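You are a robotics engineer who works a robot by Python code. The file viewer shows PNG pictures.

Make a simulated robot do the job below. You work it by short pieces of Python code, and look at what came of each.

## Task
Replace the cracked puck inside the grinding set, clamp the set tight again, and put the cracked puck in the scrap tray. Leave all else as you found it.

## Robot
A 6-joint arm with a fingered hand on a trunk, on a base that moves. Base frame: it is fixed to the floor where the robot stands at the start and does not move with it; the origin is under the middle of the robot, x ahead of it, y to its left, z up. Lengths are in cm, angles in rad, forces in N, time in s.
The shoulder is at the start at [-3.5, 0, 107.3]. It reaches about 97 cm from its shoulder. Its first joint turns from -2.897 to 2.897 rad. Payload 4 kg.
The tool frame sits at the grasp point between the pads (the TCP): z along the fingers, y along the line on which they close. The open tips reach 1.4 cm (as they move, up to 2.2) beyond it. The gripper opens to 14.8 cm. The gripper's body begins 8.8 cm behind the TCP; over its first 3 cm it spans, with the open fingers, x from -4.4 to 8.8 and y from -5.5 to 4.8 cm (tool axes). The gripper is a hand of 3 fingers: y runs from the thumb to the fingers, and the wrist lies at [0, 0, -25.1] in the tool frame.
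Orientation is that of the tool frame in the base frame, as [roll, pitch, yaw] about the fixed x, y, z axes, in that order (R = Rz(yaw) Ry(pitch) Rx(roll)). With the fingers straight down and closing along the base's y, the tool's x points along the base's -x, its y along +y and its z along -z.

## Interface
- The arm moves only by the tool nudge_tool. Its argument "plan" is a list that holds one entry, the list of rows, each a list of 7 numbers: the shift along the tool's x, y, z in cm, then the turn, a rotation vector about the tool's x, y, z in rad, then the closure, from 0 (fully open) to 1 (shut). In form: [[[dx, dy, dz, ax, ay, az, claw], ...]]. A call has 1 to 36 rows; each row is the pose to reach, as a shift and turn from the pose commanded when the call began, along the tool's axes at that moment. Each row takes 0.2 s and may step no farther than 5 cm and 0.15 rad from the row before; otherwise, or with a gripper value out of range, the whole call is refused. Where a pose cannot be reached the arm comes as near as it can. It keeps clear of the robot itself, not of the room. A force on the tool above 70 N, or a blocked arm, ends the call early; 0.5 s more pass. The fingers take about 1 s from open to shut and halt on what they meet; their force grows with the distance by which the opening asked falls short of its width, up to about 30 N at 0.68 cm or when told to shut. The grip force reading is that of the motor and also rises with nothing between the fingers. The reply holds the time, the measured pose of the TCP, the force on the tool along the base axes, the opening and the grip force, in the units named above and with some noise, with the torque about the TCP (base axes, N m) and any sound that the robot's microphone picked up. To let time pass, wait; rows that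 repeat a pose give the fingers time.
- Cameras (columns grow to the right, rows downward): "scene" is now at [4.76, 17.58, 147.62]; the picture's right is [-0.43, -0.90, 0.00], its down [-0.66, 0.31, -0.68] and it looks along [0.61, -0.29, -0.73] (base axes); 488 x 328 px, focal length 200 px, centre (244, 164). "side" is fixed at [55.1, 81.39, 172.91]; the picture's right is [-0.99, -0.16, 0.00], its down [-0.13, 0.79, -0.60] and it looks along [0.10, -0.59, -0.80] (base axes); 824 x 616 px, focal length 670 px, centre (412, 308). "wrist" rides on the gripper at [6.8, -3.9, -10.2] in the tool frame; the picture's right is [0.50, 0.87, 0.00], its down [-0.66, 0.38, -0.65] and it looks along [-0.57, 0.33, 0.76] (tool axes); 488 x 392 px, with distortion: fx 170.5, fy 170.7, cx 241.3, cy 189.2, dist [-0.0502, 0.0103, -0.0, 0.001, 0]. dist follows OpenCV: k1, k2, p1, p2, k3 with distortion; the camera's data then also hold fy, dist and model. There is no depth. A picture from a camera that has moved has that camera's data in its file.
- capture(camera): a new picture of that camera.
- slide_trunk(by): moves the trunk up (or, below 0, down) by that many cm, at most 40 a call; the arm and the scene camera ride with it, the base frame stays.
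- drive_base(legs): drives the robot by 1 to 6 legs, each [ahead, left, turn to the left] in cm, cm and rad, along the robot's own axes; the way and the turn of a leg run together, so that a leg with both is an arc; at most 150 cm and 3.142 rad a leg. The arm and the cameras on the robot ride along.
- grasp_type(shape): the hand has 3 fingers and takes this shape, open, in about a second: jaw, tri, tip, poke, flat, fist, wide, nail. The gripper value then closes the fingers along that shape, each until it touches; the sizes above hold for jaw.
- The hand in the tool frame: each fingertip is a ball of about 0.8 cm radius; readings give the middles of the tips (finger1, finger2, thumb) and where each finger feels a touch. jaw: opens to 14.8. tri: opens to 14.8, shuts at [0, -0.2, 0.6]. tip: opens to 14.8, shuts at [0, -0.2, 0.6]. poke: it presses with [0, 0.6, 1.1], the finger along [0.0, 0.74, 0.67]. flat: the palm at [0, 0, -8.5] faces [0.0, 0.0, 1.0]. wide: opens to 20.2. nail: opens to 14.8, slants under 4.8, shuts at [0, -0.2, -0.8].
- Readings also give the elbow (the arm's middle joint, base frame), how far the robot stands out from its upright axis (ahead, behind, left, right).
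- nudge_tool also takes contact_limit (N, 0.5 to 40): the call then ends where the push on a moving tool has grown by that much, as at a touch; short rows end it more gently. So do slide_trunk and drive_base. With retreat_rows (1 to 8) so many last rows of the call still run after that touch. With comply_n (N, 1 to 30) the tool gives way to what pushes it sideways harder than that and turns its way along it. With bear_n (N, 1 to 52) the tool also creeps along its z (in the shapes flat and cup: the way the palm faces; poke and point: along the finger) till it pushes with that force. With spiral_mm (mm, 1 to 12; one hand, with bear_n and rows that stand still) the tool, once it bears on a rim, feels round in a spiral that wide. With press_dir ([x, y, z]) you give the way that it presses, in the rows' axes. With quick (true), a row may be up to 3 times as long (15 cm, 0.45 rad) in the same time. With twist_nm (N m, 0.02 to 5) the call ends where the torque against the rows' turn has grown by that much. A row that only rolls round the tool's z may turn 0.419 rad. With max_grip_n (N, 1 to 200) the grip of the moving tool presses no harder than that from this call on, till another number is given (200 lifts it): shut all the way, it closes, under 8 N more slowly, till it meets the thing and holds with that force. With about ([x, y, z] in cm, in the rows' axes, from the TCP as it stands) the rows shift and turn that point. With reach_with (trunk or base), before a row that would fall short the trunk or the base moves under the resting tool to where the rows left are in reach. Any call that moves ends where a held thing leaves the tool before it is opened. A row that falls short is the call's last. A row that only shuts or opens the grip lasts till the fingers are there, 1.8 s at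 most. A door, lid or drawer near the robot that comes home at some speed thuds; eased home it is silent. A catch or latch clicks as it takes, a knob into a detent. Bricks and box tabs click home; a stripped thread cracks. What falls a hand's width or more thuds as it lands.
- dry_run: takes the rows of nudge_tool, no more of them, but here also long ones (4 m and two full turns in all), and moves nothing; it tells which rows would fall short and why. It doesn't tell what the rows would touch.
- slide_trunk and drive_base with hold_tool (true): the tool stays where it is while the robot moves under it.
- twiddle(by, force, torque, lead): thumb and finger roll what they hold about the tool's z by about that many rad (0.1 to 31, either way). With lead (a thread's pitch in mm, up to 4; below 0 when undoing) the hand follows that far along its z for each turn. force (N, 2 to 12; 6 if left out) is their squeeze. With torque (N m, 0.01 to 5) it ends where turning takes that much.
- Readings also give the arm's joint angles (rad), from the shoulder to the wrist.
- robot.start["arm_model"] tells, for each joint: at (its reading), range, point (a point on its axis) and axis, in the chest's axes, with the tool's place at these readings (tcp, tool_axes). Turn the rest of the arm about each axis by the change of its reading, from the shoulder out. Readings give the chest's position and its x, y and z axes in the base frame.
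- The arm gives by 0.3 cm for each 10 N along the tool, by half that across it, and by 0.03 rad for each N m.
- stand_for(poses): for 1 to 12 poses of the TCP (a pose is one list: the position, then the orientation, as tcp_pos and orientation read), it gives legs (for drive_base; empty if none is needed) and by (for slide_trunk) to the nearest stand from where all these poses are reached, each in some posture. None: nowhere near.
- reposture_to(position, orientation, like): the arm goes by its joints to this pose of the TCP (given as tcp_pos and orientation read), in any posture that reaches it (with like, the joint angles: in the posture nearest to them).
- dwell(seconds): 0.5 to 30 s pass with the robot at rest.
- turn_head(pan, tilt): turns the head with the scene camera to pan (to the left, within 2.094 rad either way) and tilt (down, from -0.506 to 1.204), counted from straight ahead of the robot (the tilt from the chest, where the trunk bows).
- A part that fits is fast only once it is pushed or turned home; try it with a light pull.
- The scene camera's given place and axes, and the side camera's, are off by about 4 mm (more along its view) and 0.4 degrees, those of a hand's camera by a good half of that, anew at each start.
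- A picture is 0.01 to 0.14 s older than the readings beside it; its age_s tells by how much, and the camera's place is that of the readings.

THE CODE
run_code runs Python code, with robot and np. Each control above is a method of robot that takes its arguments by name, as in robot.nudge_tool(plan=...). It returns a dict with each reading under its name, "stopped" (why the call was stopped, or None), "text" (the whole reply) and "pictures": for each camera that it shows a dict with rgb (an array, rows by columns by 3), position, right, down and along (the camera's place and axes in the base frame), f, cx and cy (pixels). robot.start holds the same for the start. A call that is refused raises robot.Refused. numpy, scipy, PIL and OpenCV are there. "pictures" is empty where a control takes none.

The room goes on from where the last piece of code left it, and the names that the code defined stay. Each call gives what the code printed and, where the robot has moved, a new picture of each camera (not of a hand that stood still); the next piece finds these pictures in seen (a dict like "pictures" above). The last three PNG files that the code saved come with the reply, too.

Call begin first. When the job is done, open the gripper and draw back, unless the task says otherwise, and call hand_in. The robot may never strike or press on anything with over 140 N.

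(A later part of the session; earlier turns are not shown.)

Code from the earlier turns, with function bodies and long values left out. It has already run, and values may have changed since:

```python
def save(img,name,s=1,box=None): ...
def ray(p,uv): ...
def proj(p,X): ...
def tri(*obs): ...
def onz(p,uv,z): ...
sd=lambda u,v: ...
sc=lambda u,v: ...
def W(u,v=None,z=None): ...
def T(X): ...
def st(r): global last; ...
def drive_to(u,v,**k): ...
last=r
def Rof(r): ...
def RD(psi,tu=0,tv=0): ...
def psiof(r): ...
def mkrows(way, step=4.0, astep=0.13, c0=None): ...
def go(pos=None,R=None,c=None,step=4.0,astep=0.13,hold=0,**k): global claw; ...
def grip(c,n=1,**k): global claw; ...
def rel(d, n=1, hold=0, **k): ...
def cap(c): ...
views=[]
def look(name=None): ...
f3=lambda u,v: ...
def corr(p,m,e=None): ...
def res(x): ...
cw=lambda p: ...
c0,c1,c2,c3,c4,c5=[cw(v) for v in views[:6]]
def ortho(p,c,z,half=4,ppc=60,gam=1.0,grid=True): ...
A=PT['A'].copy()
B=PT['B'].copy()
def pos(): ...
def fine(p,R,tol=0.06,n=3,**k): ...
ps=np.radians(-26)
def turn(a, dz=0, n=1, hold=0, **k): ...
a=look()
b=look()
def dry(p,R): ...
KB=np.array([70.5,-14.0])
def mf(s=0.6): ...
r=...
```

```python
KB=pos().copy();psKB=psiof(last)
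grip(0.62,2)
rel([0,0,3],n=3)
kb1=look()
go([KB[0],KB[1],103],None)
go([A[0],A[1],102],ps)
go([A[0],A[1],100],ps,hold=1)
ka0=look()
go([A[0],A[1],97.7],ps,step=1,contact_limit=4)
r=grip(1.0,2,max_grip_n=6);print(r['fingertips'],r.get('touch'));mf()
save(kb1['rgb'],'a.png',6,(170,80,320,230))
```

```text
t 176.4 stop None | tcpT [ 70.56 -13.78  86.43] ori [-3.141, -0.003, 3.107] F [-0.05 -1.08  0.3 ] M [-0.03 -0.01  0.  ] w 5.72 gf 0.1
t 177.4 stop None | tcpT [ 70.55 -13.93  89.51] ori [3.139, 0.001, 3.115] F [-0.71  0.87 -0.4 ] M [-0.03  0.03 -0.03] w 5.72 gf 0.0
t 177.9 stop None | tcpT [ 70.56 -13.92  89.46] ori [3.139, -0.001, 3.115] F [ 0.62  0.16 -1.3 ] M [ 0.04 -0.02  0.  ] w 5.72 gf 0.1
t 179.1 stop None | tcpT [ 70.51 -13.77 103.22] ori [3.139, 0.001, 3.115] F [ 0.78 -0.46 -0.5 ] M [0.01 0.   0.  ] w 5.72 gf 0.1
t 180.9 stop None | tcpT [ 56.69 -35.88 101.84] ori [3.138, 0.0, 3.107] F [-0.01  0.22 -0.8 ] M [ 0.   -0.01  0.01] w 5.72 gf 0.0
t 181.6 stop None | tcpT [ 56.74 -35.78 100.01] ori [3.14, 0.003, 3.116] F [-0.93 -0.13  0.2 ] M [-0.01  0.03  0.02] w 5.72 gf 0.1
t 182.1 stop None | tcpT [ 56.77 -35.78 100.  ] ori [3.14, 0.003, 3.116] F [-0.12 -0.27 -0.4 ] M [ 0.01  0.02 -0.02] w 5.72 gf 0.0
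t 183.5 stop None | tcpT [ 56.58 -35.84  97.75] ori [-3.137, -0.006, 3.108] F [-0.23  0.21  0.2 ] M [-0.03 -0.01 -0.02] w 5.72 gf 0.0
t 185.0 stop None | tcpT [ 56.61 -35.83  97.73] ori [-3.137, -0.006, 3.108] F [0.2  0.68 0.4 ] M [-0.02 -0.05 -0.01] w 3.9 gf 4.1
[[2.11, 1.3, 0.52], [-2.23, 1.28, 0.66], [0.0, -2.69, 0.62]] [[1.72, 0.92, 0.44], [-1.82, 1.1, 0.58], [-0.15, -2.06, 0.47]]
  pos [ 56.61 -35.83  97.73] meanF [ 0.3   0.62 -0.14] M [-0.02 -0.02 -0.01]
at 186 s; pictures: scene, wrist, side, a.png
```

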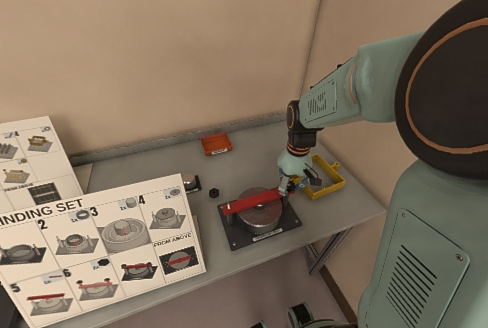

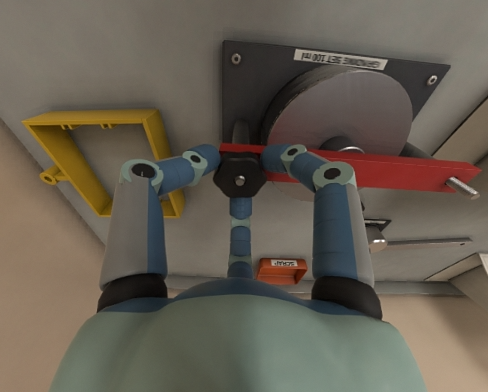

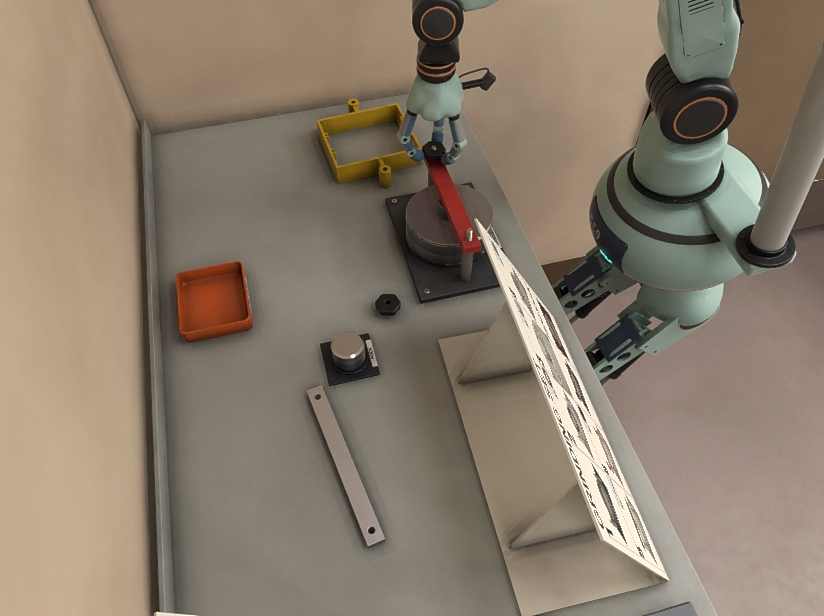

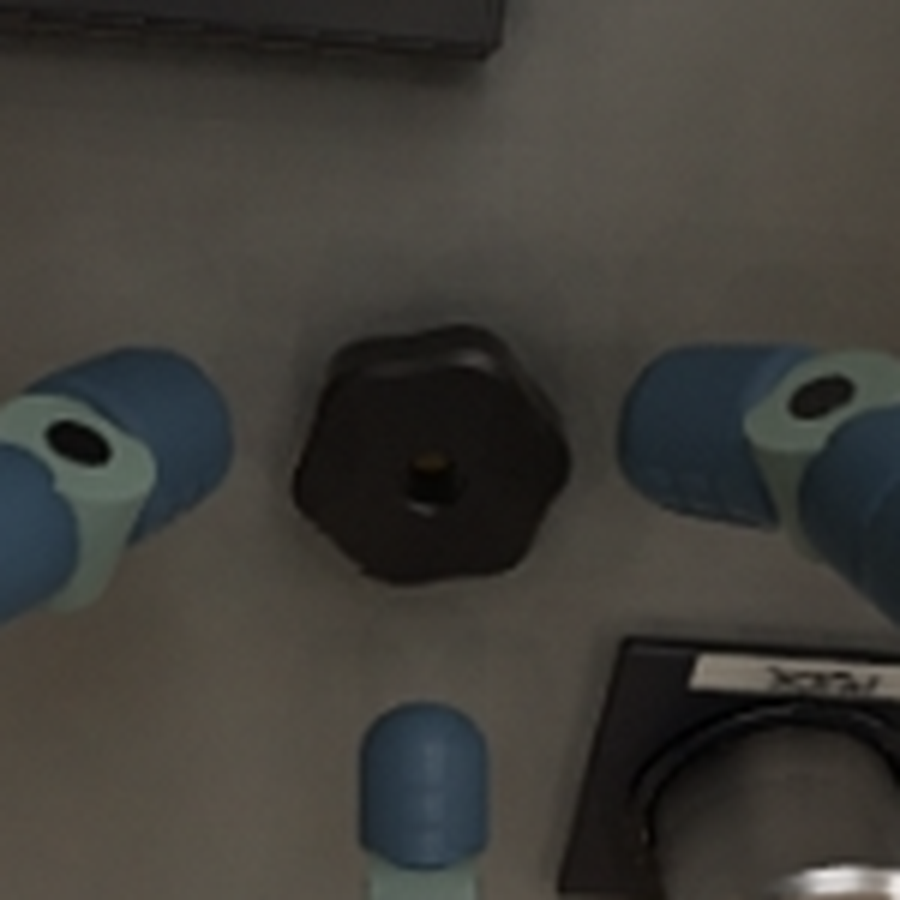

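```python
grip(1.0,2,max_grip_n=15)
for i in range(4): r=turn(0.05,twist_nm=1.5)
grip(1.0,2,max_grip_n=8)
r=st(robot.twiddle(by=-28,lead=-1.25,force=6));print(r['text'])
a=look();save(a['rgb'],'a.png',6,(170,100,320,230))
```

```text
t 186.5 stop None | tcpT [ 56.6  -35.84  97.72] ori [-3.137, -0.003, 3.106] F [-0.79  0.68 -0.3 ] M [-0.02 -0.   -0.05] w 3.81 gf 15.5
t 187.2 stop None | tcpT [ 56.59 -35.81  97.7 ] ori [-3.135, -0.004, -3.127] F [ 2.08 -0.5  -0.5 ] M [ 0.01 -0.05 -0.04] w 3.8 gf 12.8
t 187.8 stop None | tcpT [ 56.5  -35.93  97.76] ori [-3.136, -0.001, -3.081] F [ 1.71 -1.32  0.4 ] M [-0.01 -0.03 -0.06] w 3.83 gf 15.0
t 188.3 stop None | tcpT [ 56.48 -35.96  97.73] ori [-3.137, 0.0, -3.029] F [3.19 0.75 2.8 ] M [-0.01 -0.    0.02] w 3.8 gf 15.0
t 188.7 stop None | tcpT [ 56.45 -35.94  97.76] ori [-3.14, -0.007, -2.979] F [ 4.17 -1.22 -0.2 ] M [ 0.01 -0.09 -0.02] w 3.8 gf 14.7
t 189.5 stop None | tcpT [ 56.45 -35.89  97.79] ori [-3.139, -0.005, -2.976] F [ 3.9  -1.32  0.4 ] M [-0.01 -0.09 -0.05] w 3.79 gf 9.3
t 254.7 stop None | tcpT [ 56.66 -35.87  97.98] ori [-3.137, -0.001, -1.934] F [-0.38 -0.6   0.7 ] M [ 0.04 -0.02  0.  ] w 4.86 gf 0.0
time_s: 254.7
tcp_pos: [66.4, -9.38, 97.98]
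orientation: [-3.137, -0.001, -1.934]
ft_force: [-0.1, -0.7, 0.7]
mean force: [0.04, 0.04, -0.44]
wrist_torque: [0.04, 0.0, 0.0]
grip_width: 4.86
grip_force: 0.0
shape: tip
fingertips: [[2.9, 1.62, 0.62], [-2.92, 1.71, 0.62], [-0.01, -3.34, 0.56]]
joint angles: [0.234, 0.073, 0.0, 2.042, 0.047, 0.86, -2.618]
elbow: [37.9, -13.65, 142.59]
trunk travel left (down, up): [-22.5, 9.2]
robot x, y, heading: [29.22, -16.46, 0.422]
stands out: [42.6, 30.2, 35.6, 26.0]
chest position: [23.16, -18.97, 107.81]
chest axes: [[0.899, 0.4042, -0.1686], [-0.4101, 0.9121, 0.0], [0.1538, 0.0691, 0.9857]]
head pan, tilt: [-0.351, 0.801]
fingers rolled: -13.614
strokes: 7
t 255.2 stop None | tcpT [ 56.66 -35.87  97.98] ori [-3.137, -0.001, -1.934] F [-0.71  0.87  0.3 ] M [0.04 0.01 0.  ] w 4.86 gf 0.1
at 255 s; pictures: scene, wrist, side, a.png
```

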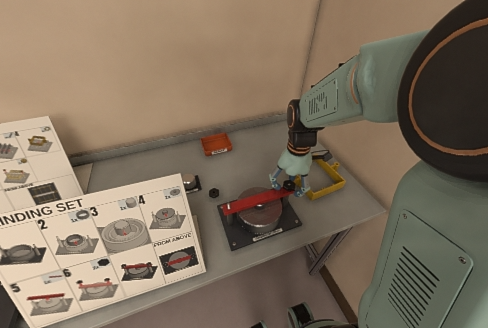

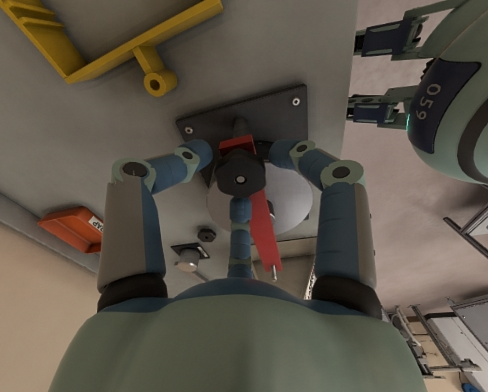

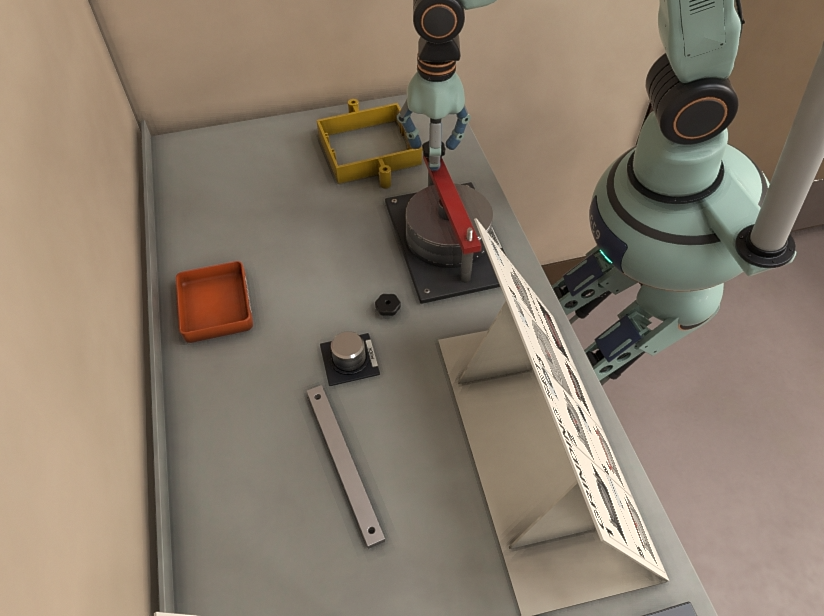

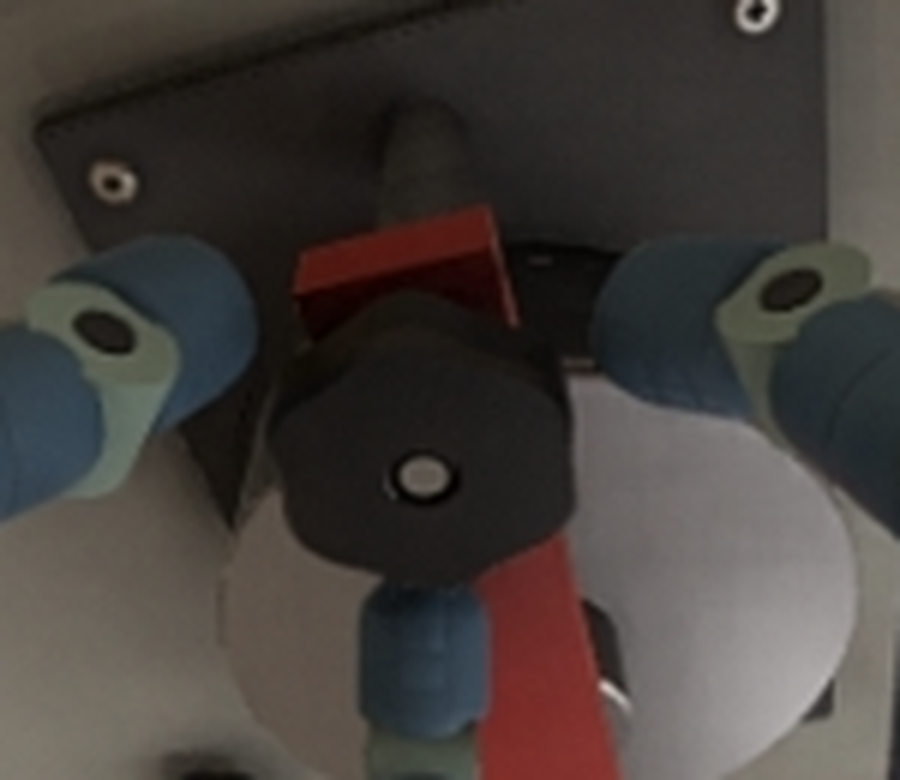

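```python
claw=0.66
print(np.degrees(psiof(last)))
go([56.62,-35.85,97.98],psiof(last)-np.radians(90),0.62)
grip(1.0,2,max_grip_n=8);mf()
r=st(robot.twiddle(by=-13,lead=-1.25,force=6));print(r['text'])
a=look();save(a['rgb'],'a.png',6,(170,100,320,230))
```

```text
44.8902255631725
t 258.2 stop None | tcpT [ 56.49 -35.82  98.19] ori [3.138, 0.0, 2.776] F [-0.02  0.45  0.1 ] M [ 0.01 -0.    0.03] w 5.44 gf 0.0
t 259.8 stop None | tcpT [ 56.48 -35.85  98.15] ori [3.138, 0.0, 2.778] F [0.31 0.19 0.3 ] M [ 0.    0.   -0.01] w 3.39 gf 8.2
  pos [ 56.48 -35.85  98.15] meanF [-0.17 -0.11  0.02] M [-0.02 -0.01  0.01]
t 334.0 stop it has come off its thread and is still held | tcpT [ 56.51 -36.    98.57] ori [-3.131, -0.005, -3.085] F [-0.24  0.44 -0.1 ] M [-0.   -0.01 -0.03] w 3.65 gf 5.8
time_s: 334.0
tcp_pos: [66.32, -9.55, 98.57]
orientation: [-3.131, -0.005, -3.085]
ft_force: [-0.4, 0.3, -0.1]
wrist_torque: [0.0, -0.01, -0.03]
grip_width: 3.65
grip_force: 5.8
shape: tip
fingertips: [[2.28, 1.29, 0.55], [-2.23, 1.3, 0.59], [0.03, -2.47, 0.55]]
touch: [[1.69, 1.06, 0.56], [-1.64, 0.96, 0.69], [-0.01, -2.0, 0.58]]
joint angles: [0.232, 0.07, 0.0, 2.026, 0.038, 0.888, -1.459]
elbow: [38.0, -14.14, 142.95]
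trunk travel left (down, up): [-22.5, 9.2]
robot x, y, heading: [29.22, -16.46, 0.422]
stands out: [43.5, 30.2, 35.6, 26.0]
chest position: [23.17, -18.97, 107.81]
chest axes: [[0.899, 0.4042, -0.1686], [-0.4101, 0.9121, 0.0], [0.1538, 0.0691, 0.9857]]
head pan, tilt: [-0.351, 0.801]
fingers rolled: -13.003
strokes: 9
stopped: it has come off its thread and is still held
t 334.5 stop None | tcpT [ 56.51 -36.    98.57] ori [-3.131, -0.005, -3.085] F [ 0.01 -0.22  0.3 ] M [ 0.04 -0.02  0.01] w 3.62 gf 7.9
at 335 s; pictures: scene, wrist, side, a.png
```

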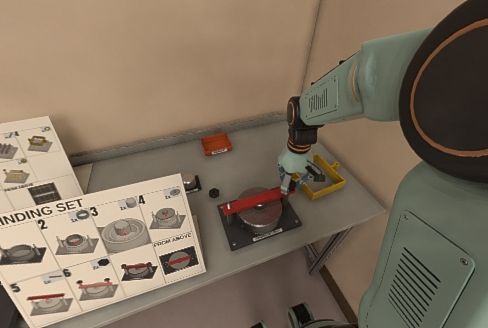

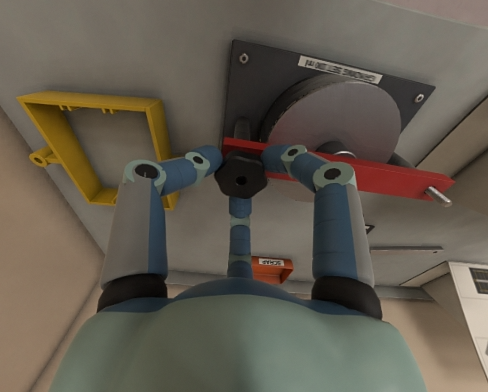

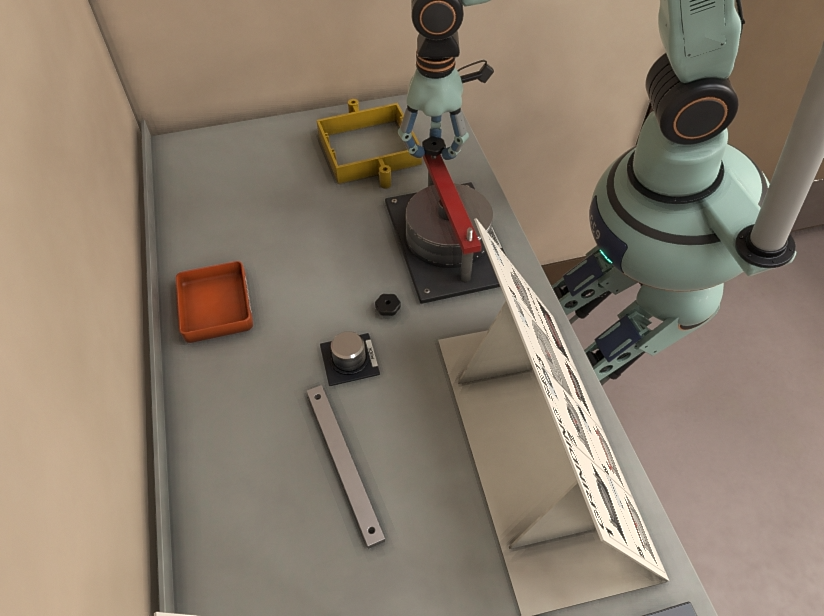

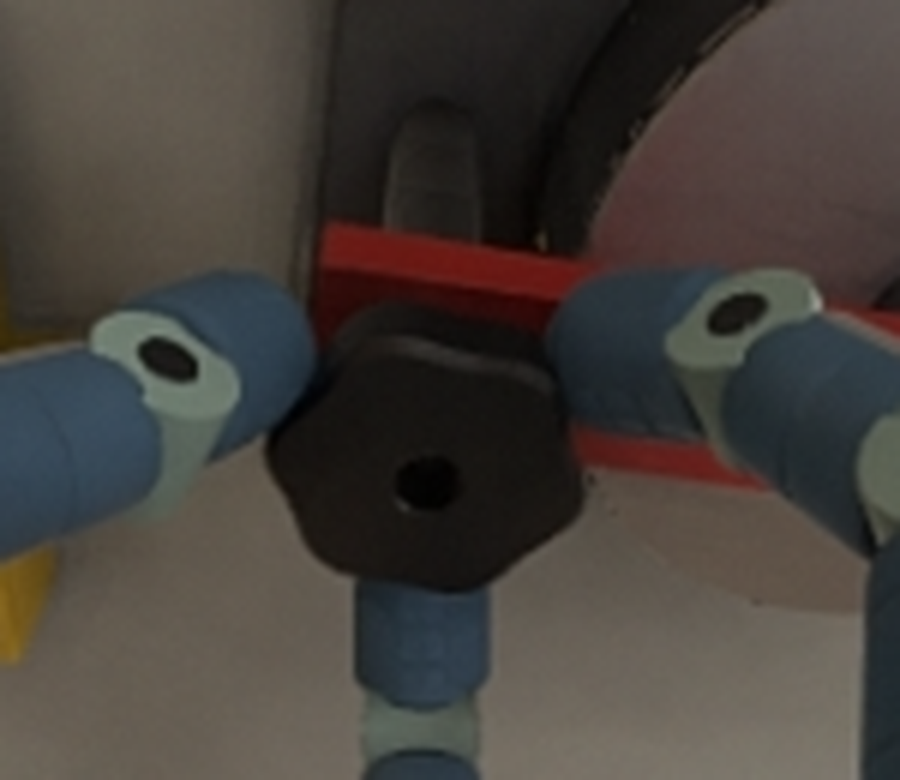

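```python
claw=1.0
grip(1.0,1,max_grip_n=8)
r=rel([0,0,3.0],n=6,contact_limit=8);assert not r['stopped']
print(r.get('touch'))
go([60,-35,104],ps)
a=look()
go([79.5,-17.5,102],ps)
r=go([79.5,-17.5,88],ps,step=2.5,contact_limit=6);assert not r['stopped']
r=rel([0,0,-1.8],n=15,contact_limit=2.5)
f=mf()
for i in range(4):
    if f[2]>0.7:break
    r=rel([0,0,-0.08]);f=mf()
```

```text
t 334.9 stop None | tcpT [ 56.51 -36.    98.57] ori [-3.131, -0.005, -3.085] F [-0.21 -0.46 -0.3 ] M [-0.01  0.   -0.03] w 3.61 gf 8.3
t 336.5 stop None | tcpT [ 56.86 -36.06 101.64] ori [-3.131, -0.005, -3.085] F [ 0.16 -0.62 -0.6 ] M [-0.03 -0.01  0.02] w 3.61 gf 7.7
[[1.7, 1.04, 0.53], [-1.7, 0.88, 0.56], [-0.04, -1.91, 0.61]]
t 337.3 stop None | tcpT [ 59.98 -34.95 104.11] ori [-3.137, 0.001, 3.112] F [ 0.24 -0.44 -0.1 ] M [-0.06  0.02 -0.01] w 3.61 gf 8.3
t 337.8 stop None | tcpT [ 59.97 -34.95 104.1 ] ori [-3.139, 0.001, 3.112] F [ 0.88  0.48 -0.3 ] M [-0.01  0.03 -0.02] w 3.61 gf 8.2
t 339.7 stop None | tcpT [ 79.38 -17.23 102.1 ] ori [-3.14, -0.004, 3.112] F [-0.11 -0.5  -0.9 ] M [-0.02 -0.01  0.02] w 3.58 gf 8.2
t 345.8 stop None | tcpT [ 79.32 -17.63  87.93] ori [3.141, -0.002, 3.112] F [-0.31 -0.19 -0.5 ] M [ 0.01 -0.   -0.02] w 3.58 gf 7.5
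t 348.9 stop stopped in row 13: the force on the tool changed by as much as was asked; the commanded pose now lies on the row's line, as far along as the tool got | tcpT [ 79.46 -17.71  86.82] ori [3.141, 0.002, 3.113] F [-0.36 -0.06  1.5 ] M [-0.04  0.01  0.02] w 3.6 gf 7.9
  pos [ 79.47 -17.71  86.82] meanF [-0.38 -0.1   0.99] M [-0.04  0.02  0.  ]
at 349 s; pictures: scene, wrist, side
```

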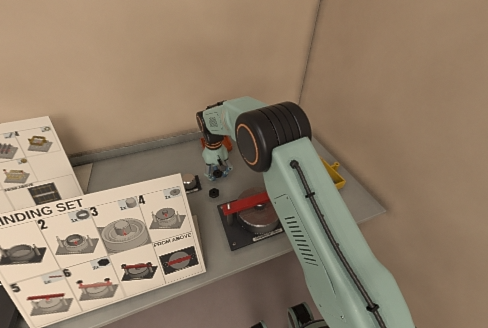

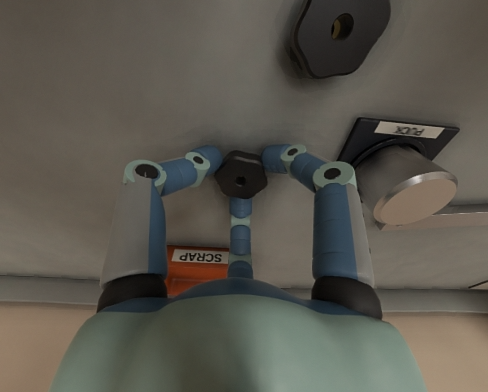

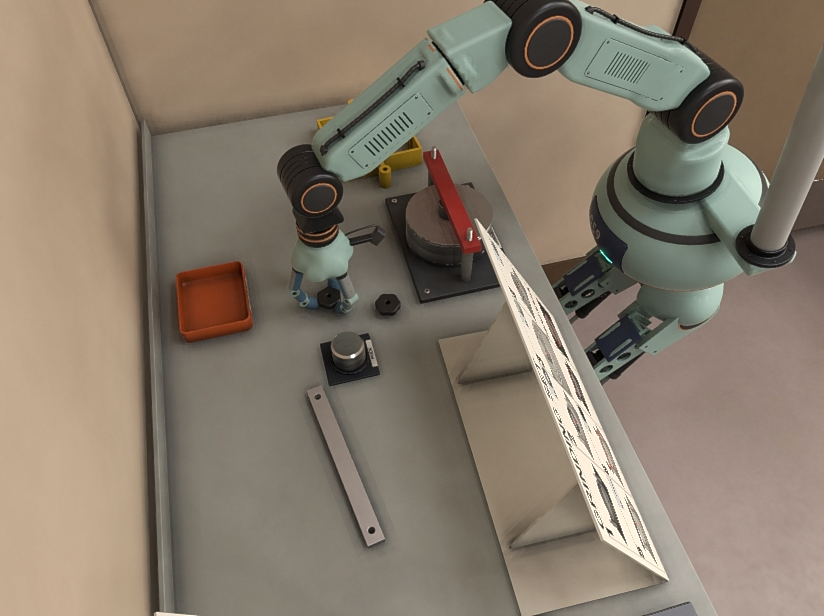

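```python
KA=pos().copy()
grip(0.62,2)
rel([0,0,3],n=3)
ka1=look()
go([KA[0]-2,KA[1],103],None)
C=(A+B)/2
go([C[0],C[1],103],np.radians(-90))
r=st(robot.grasp_type(shape='jaw'));claw=0
for c in [0.5,0.6,0.7,0.8,0.9,0.6]:
    r=grip(c,2);print(c,r['fingertips'])
bar0=look()
save(bar0['rgb'],'a.png',3)
```

```text
t 350.8 stop None | tcpT [ 79.47 -17.71  86.78] ori [3.139, 0.0, 3.113] F [ 0.52 -0.78  0.4 ] M [-0.01  0.   -0.02] w 5.77 gf 0.0
t 351.7 stop None | tcpT [ 79.52 -17.8   89.63] ori [3.139, 0.002, 3.113] F [-0.02  0.45 -0.2 ] M [0.03 0.06 0.  ] w 5.77 gf 0.0
t 352.2 stop None | tcpT [ 79.53 -17.8   89.59] ori [3.139, 0.002, 3.113] F [ 0.59 -0.16 -0.3 ] M [-0.04  0.01 -0.01] w 5.77 gf 0.1
t 353.5 stop None | tcpT [ 77.16 -17.91 103.37] ori [3.139, 0.002, 3.113] F [-0.65 -0.47 -0.3 ] M [-0.01 -0.02  0.03] w 5.77 gf 0.1
t 355.8 stop None | tcpT [ 56.98 -25.48 102.78] ori [3.137, 0.0, 1.993] F [0.08 0.18 0.4 ] M [ 0.02  0.02 -0.02] w 5.77 gf 0.0
t 356.7 stop None | tcpT [ 56.97 -25.5  102.8 ] ori [3.139, 0.0, 1.995] F [-0.63  0.06 -1.  ] M [0.01 0.04 0.  ] w 13.9 gf 0.1
t 359.0 stop None | tcpT [ 56.98 -25.51 102.8 ] ori [3.139, 0.0, 1.995] F [-0.26 -0.1   0.5 ] M [-0.03  0.    0.01] w 7.34 gf 0.0
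0.5 [[3.84, 2.33, 0.58], [-3.78, 2.16, 0.51], [0.02, -4.53, 0.67]]
t 360.3 stop None | tcpT [ 56.97 -25.5  102.8 ] ori [3.139, 0.0, 1.995] F [-0.21 -0.46 -0.1 ] M [-0.02  0.03  0.03] w 5.93 gf 0.1
0.6 [[3.36, 1.77, 0.52], [-3.27, 1.89, 0.56], [-0.05, -3.83, 0.56]]
t 361.6 stop None | tcpT [ 56.97 -25.5  102.8 ] ori [3.139, 0.0, 1.995] F [ 1.12 -1.16  0.5 ] M [-0.01 -0.03  0.03] w 4.4 gf 0.1
0.7 [[2.62, 1.5, 0.66], [-2.66, 1.52, 0.61], [-0.01, -2.98, 0.66]]
t 362.7 stop None | tcpT [ 56.97 -25.5  102.8 ] ori [3.139, 0.0, 1.995] F [-0.07  0.58 -0.5 ] M [-0.   -0.01 -0.02] w 2.94 gf 0.0
0.8 [[1.59, 0.96, 0.51], [-1.65, 0.99, 0.42], [-0.03, -2.12, 0.48]]
t 364.0 stop None | tcpT [ 56.97 -25.5  102.8 ] ori [3.139, 0.0, 1.995] F [-0.1   0.26 -0.2 ] M [-0.    0.01 -0.01] w 1.62 gf 0.0
0.9 [[1.3, 0.78, 0.63], [-1.3, 0.83, 0.55], [-0.03, -1.53, 0.63]]
t 364.9 stop None | tcpT [ 56.97 -25.5  102.8 ] ori [3.139, 0.0, 1.995] F [-0.48  0.88 -0.1 ] M [ 0.03  0.03 -0.01] w 6.02 gf 0.1
0.6 [[3.2, 1.91, 0.56], [-3.14, 1.86, 0.56], [-0.03, -3.82, 0.59]]
t 365.4 stop None | tcpT [ 56.97 -25.5  102.8 ] ori [3.139, 0.0, 1.995] F [ 0.31  0.19 -0.4 ] M [0.03 0.03 0.  ] w 6.02 gf 0.1
at 365 s; pictures: scene, wrist, side, a.png
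```

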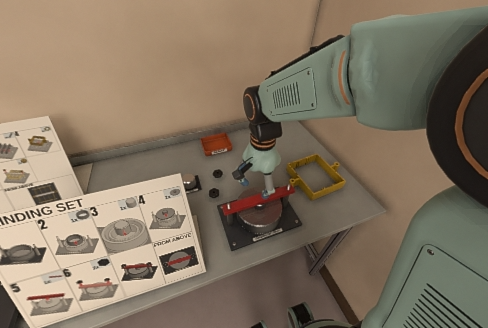

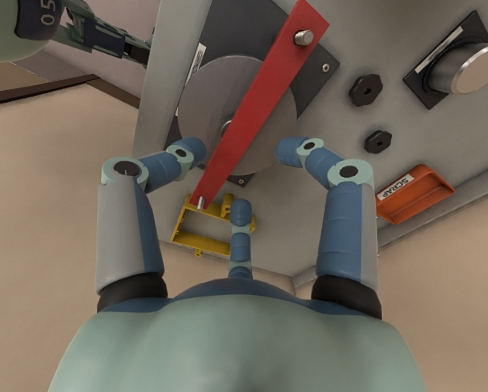

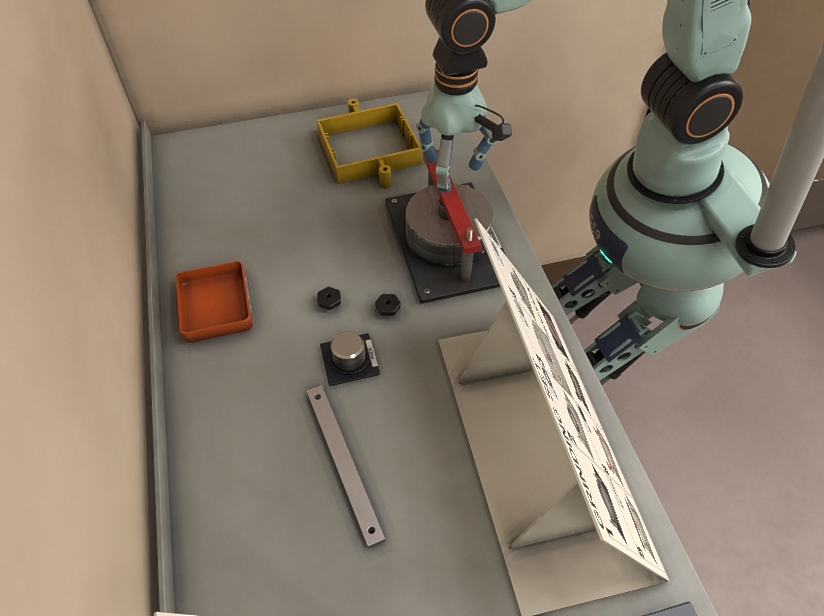

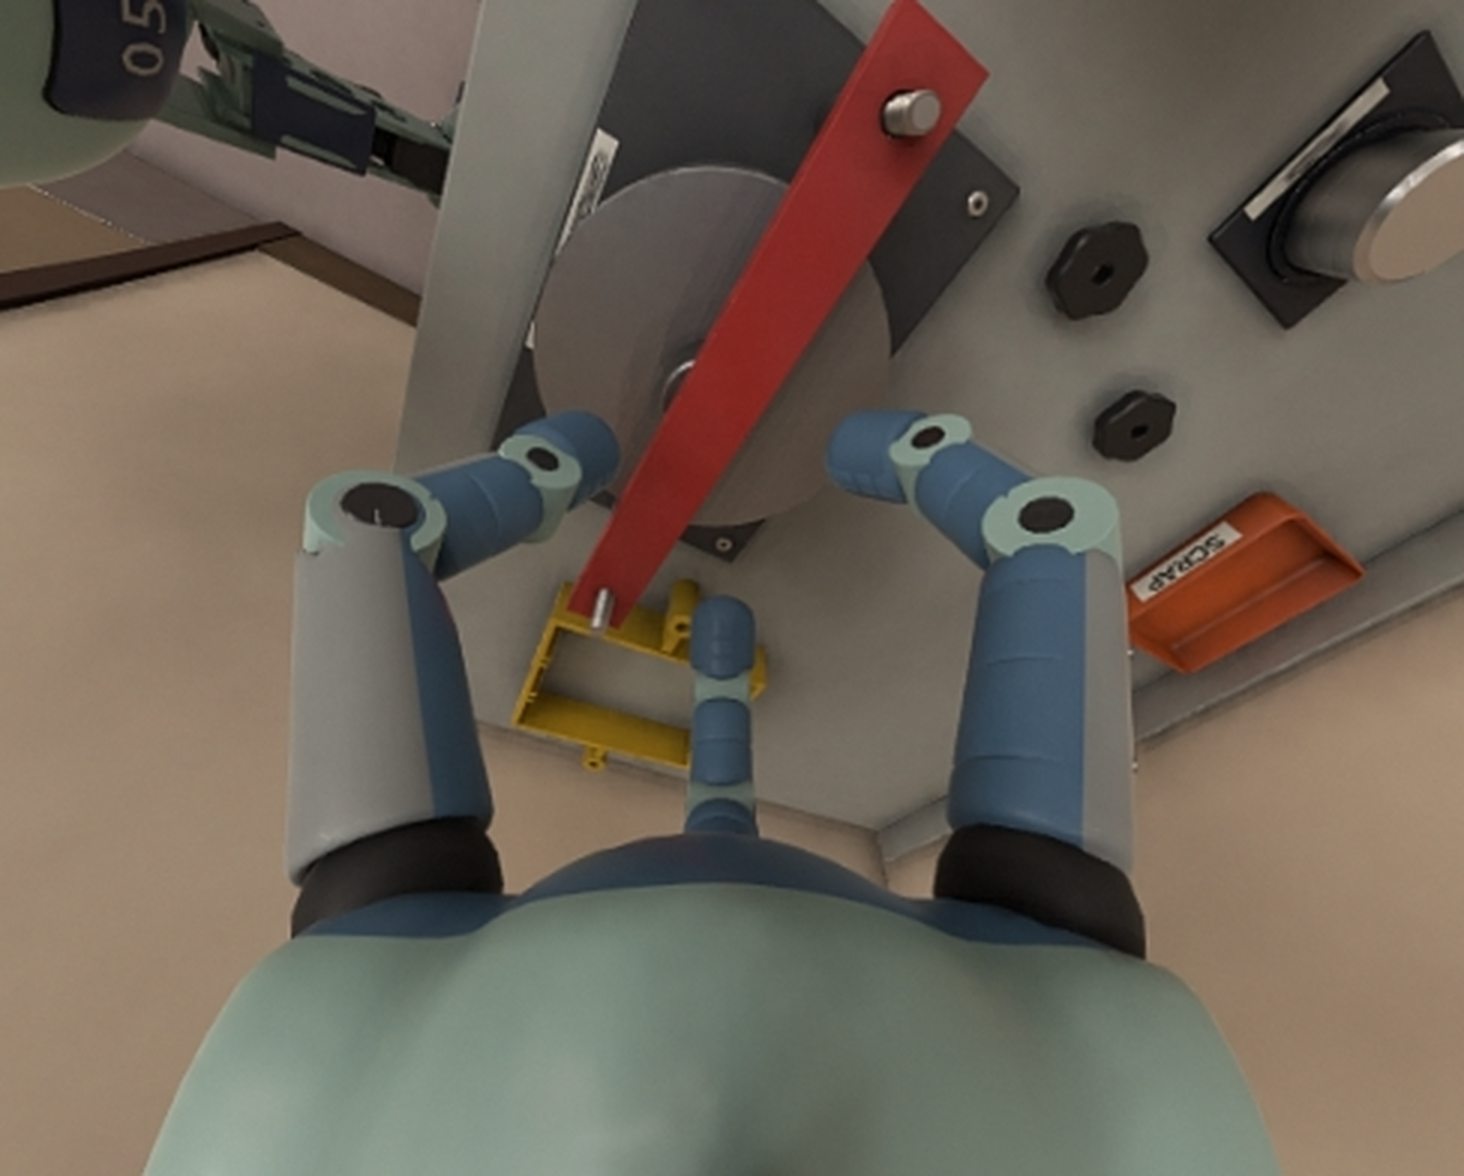

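```python
g6=lambda u,v,x0,y0,s=6:((u+.5)/s-.5+x0,(v+.5)/s-.5+y0)
vb=[v for v in views if abs(T(v['tcp'])[0]-59.9)<.2 and abs(T(v['tcp'])[1]+17)<.2][0]
for o in [[(cw(vb),g6(604,362,170,60)),(cw(bar0),f3(988,73))],[(cw(vb),g6(631,190,170,60)),(c4,g6(706,243,195,110,12))],[(cw(vb),g6(620,175,170,60)),(c4,g6(699,181,195,110,12))],[(cw(vb),g6(520,304,170,60)),(cw(bar0),f3(923,110))]]:
    X,e=tri(*o);print(T(X),e)
save(np.vstack([ortho(cw(bar0),B,95.85,3,100,.8),ortho(cw(vb),B,95.85,3,100,.8)]),'a.png')
pb=np.radians(-90)
grip(0.5)
go([C[0]+0.7,C[1],98.5],pb,hold=1)
r=go([C[0]+0.7,C[1],95.9],pb,step=1,contact_limit=4)
bar1=look()
```

```text
[ 58.63 -13.59  93.57] [0.03, 0.03]
[ 55.15 -14.1   96.13] [0.05, 0.05]
[ 55.18 -14.07  94.69] [0.03, 0.03]
[ 56.88 -15.7   96.61] [0.01, 0.01]
t 366.0 stop None | tcpT [ 56.97 -25.5  102.8 ] ori [3.139, 0.0, 1.995] F [0.74 0.43 0.1 ] M [0.03 0.02 0.  ] w 7.33 gf 0.0
t 366.8 stop None | tcpT [ 57.34 -26.    98.49] ori [-3.139, -0.001, 1.994] F [0.73 0.88 0.  ] M [0.02 0.04 0.03] w 7.39 gf 0.0
t 368.3 stop None | tcpT [ 57.18 -25.68  95.76] ori [-3.141, -0.001, 1.994] F [0.89 1.24 0.  ] M [-0.01  0.04  0.  ] w 7.39 gf 0.1
t 368.9 stop None | tcpT [ 57.17 -25.69  95.76] ori [-3.141, -0.001, 1.994] F [-0.32  0.26  0.1 ] M [-0.02  0.01  0.  ] w 7.39 gf 0.0
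at 369 s; pictures: scene, wrist, side, a.png
```

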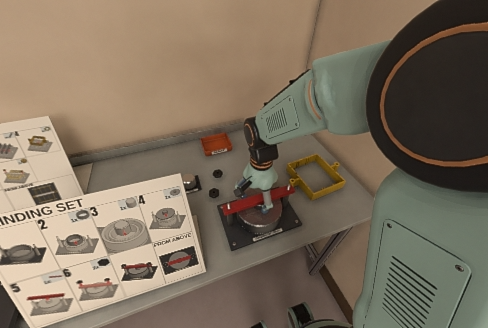

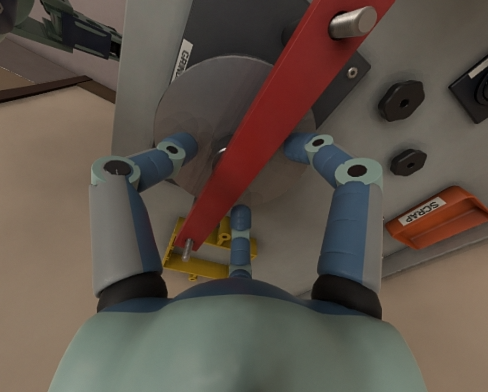

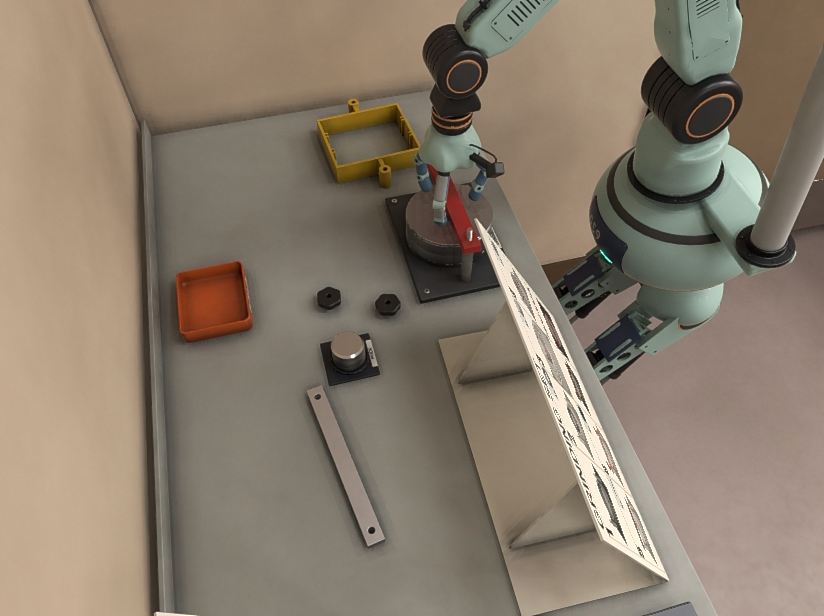

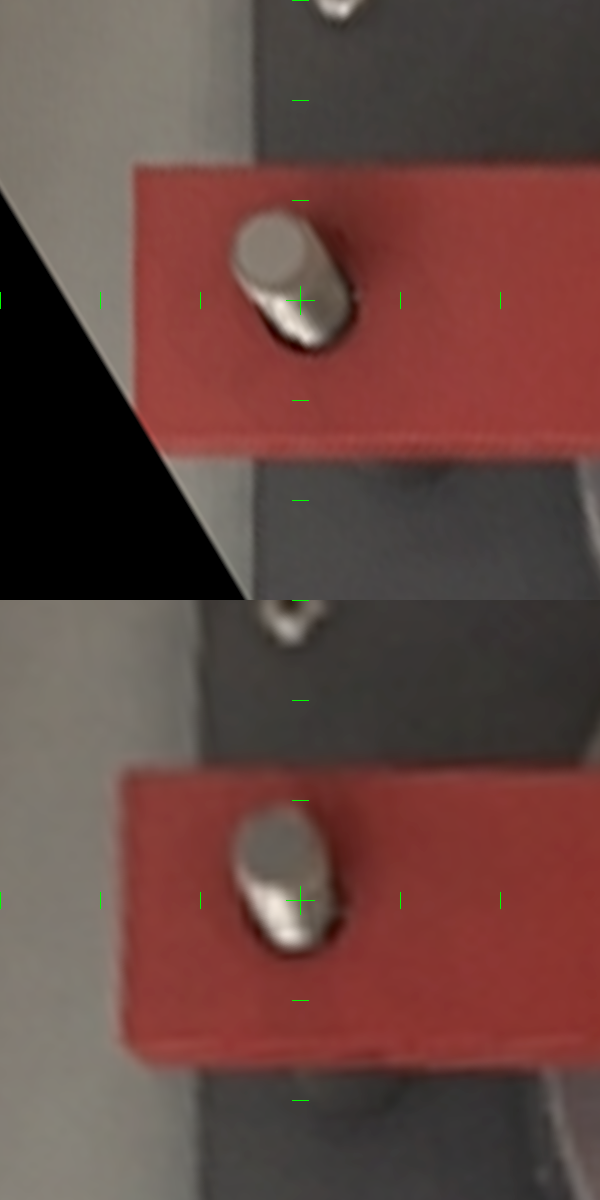

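```python
rel([0.1,-0.08,0.15],hold=1)
r=grip(1.0,2,max_grip_n=8);print(r['fingertips'],r.get('touch'));mf()
r=grip(1.0,2,max_grip_n=20);print(r['fingertips'],r.get('touch'));f0=mf()
BARG=pos().copy()
bar2=look()
r=rel([0,0,0.6],n=4,contact_limit=12);mf();print(r['fingertips'],r.get('touch'))
bar3=look()
```

```text
t 369.5 stop None | tcpT [ 57.25 -25.72  95.94] ori [-3.141, -0.001, 1.994] F [-0.61 -0.38 -0.1 ] M [0.   0.   0.03] w 7.39 gf 0.0
t 371.6 stop None | tcpT [ 57.27 -25.74  95.95] ori [-3.141, -0.001, 1.994] F [ 1.85 -0.29  0.  ] M [-0.    0.01  0.01] w 3.77 gf 0.0
[[2.43, 1.36, 0.6], [-1.99, 1.24, 0.71], [-0.02, -3.03, 0.63]] [None, [-2.01, 0.56, 0.7], [0.08, -2.24, 0.65]]
  pos [ 57.43 -25.68  96.01] meanF [ 1.72 -0.74  0.17] M [-0.01 -0.    0.03]
t 373.1 stop None | tcpT [ 57.47 -25.67  95.96] ori [3.142, 0.001, 1.993] F [ 3.35 -1.08 -0.4 ] M [-0.01 -0.   -0.06] w 3.18 gf 20.0
[[0.83, 0.98, 0.18], [-0.42, 1.0, 0.22], [-0.01, -2.84, 0.47]] [[0.84, 0.55, 0.31], [-0.32, 0.55, 0.33], [-0.03, -2.28, 0.49]]
  pos [ 57.53 -25.75  95.79] meanF [ 4.09 -0.85  0.04] M [ 0.   -0.01 -0.04]
t 374.2 stop None | tcpT [ 57.55 -25.75  95.8 ] ori [3.14, 0.001, 1.993] F [ 4.27 -0.5   0.3 ] M [-0.04 -0.   -0.07] w 3.12 gf 20.1
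t 375.3 stop None | tcpT [ 57.53 -25.77  96.46] ori [3.139, 0.001, 1.992] F [ 6.2  0.6 -4.5] M [-0.01 -0.08 -0.12] w 3.13 gf 20.1
  pos [ 57.53 -25.77  96.46] meanF [ 6.03 -0.18 -4.17] M [-0.01 -0.05 -0.07]
[[0.99, 0.87, 0.22], [-0.52, 0.9, 0.3], [0.02, -2.88, 0.49]] [[0.98, 0.44, 0.43], [-0.43, 0.44, 0.4], [-0.11, -2.43, 0.54]]
t 376.4 stop None | tcpT [ 57.53 -25.77  96.46] ori [3.139, 0.001, 1.992] F [ 5.38 -0.23 -4.2 ] M [-0.03 -0.05 -0.1 ] w 3.13 gf 20.2
at 376 s; pictures: scene, wrist, side
```

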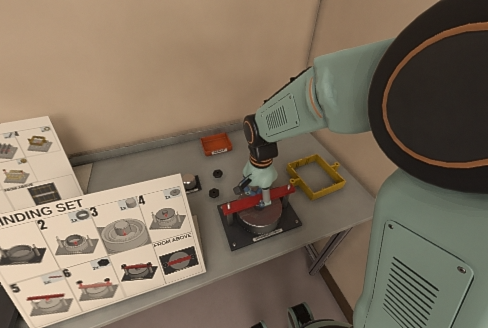

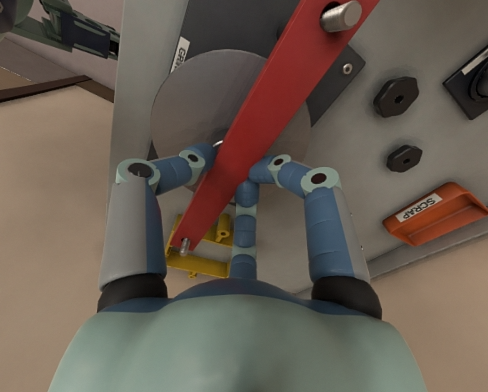

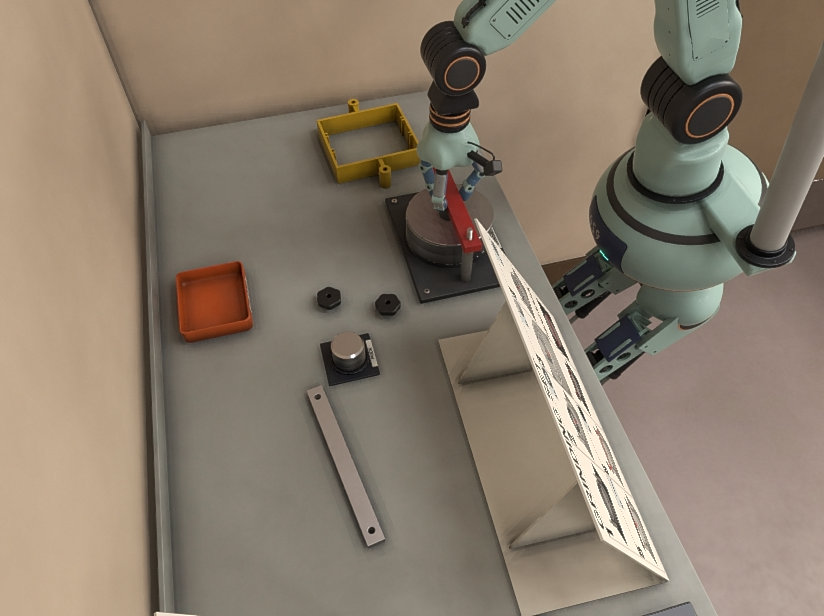

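```python
for i in range(5):
    f=mf()
    if abs(f[0])<1.2: break
    rel([np.clip(f[0]*0.03,-.15,.15),0,0])
print(last['fingertips'],last.get('touch'))
r=rel([0,0,1.0],n=6,contact_limit=8);f=mf()
bar4=look()
```

```text
pos [ 57.52 -25.76  96.46] meanF [ 5.58 -0.28 -3.8 ] M [-0.07 -0.1  -0.1 ]
t 377.6 stop None | tcpT [ 57.55 -25.79  96.51] ori [3.139, 0.0, 1.994] F [ 3.96  1.72 -4.  ] M [-0.02 -0.08 -0.09] w 3.17 gf 19.7
  pos [ 57.55 -25.79  96.51] meanF [ 3.72  0.94 -3.57] M [ 0.01 -0.06 -0.09]
t 378.7 stop None | tcpT [ 57.61 -25.74  96.47] ori [3.141, 0.0, 1.993] F [ 1.32  0.5  -1.8 ] M [ 0.    0.01 -0.11] w 3.19 gf 20.2
  pos [ 57.62 -25.74  96.47] meanF [ 1.47 -0.34 -2.27] M [-0.   -0.08 -0.08]
t 379.8 stop None | tcpT [ 57.82 -25.71  96.44] ori [3.141, 0.0, 1.993] F [ 0.47  0.56 -2.2 ] M [ 0.01 -0.   -0.01] w 3.2 gf 19.6
  pos [ 57.82 -25.71  96.44] meanF [-0.04  0.33 -2.56] M [ 0.   -0.01 -0.04]
[[1.02, 0.79, 0.24], [-0.55, 0.76, 0.33], [0.02, -2.95, 0.46]] [[1.02, 0.23, 0.53], [-0.44, 0.28, 0.43], [-0.02, -2.49, 0.53]]
t 382.1 stop None | tcpT [ 57.73 -25.86  97.56] ori [3.141, 0.0, 1.993] F [ 1.35 -0.17 -1.9 ] M [ 0.02 -0.01 -0.06] w 3.25 gf 19.9
  pos [ 57.76 -25.86  97.58] meanF [ 0.62 -0.05 -2.74] M [ 0.07 -0.02 -0.02]
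t 383.2 stop None | tcpT [ 57.76 -25.86  97.57] ori [3.141, 0.0, 1.993] F [ 1.44 -0.21 -2.7 ] M [ 0.01 -0.   -0.07] w 3.25 gf 19.8
at 383 s; pictures: scene, wrist, side
```

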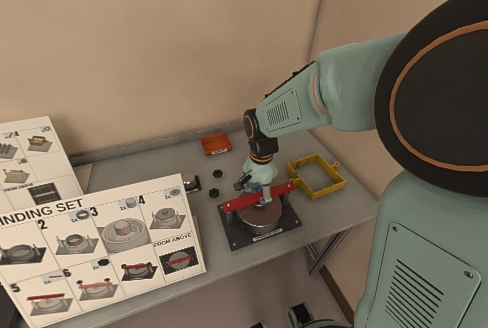

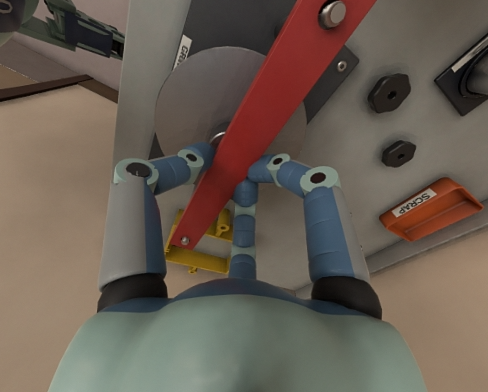

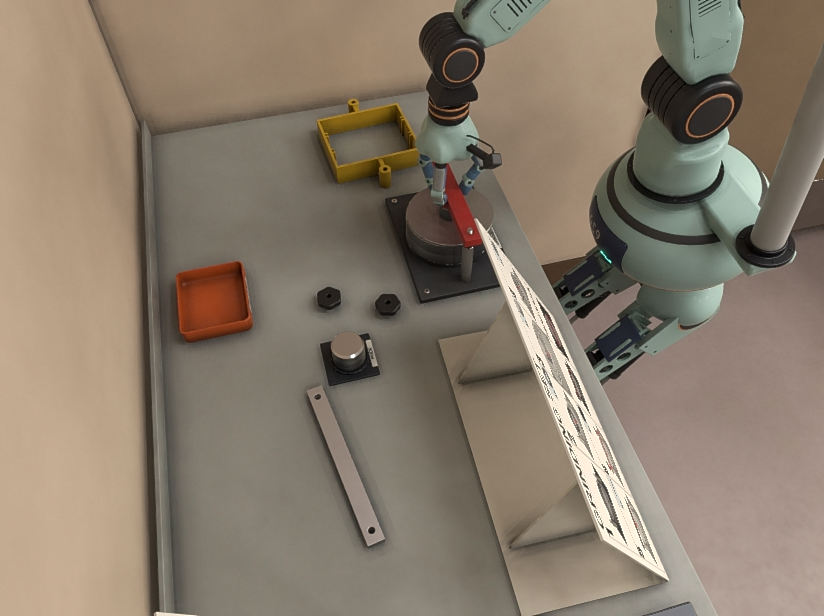

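```python
r=rel([0,0,2.2],n=11,contact_limit=6);f=mf();print(last['fingertips'],last.get('touch'))
bar5=look()
save(bar5['rgb'],'a.png',3)
save(cap('scene')['rgb'],'b.png',8,(205,155,315,260))
```

```text
t 385.8 stop None | tcpT [ 57.77 -25.64  99.82] ori [3.141, 0.0, 1.995] F [ 0.17  0.14 -2.5 ] M [-0.01 -0.    0.01] w 3.26 gf 19.8
  pos [ 57.76 -25.65  99.8 ] meanF [-0.06 -0.02 -2.77] M [-0.   -0.05  0.  ]
[[1.04, 0.79, 0.2], [-0.55, 0.76, 0.33], [0.02, -2.95, 0.46]] [[0.99, 0.16, 0.45], [-0.46, 0.3, 0.42], [-0.03, -2.56, 0.57]]
t 386.9 stop None | tcpT [ 57.76 -25.65  99.8 ] ori [3.141, 0.0, 1.995] F [ 0.11 -0.49 -3.2 ] M [-0.02  0.01  0.  ] w 3.26 gf 20.3
at 387 s; pictures: scene, wrist, side, a.png, b.png
```

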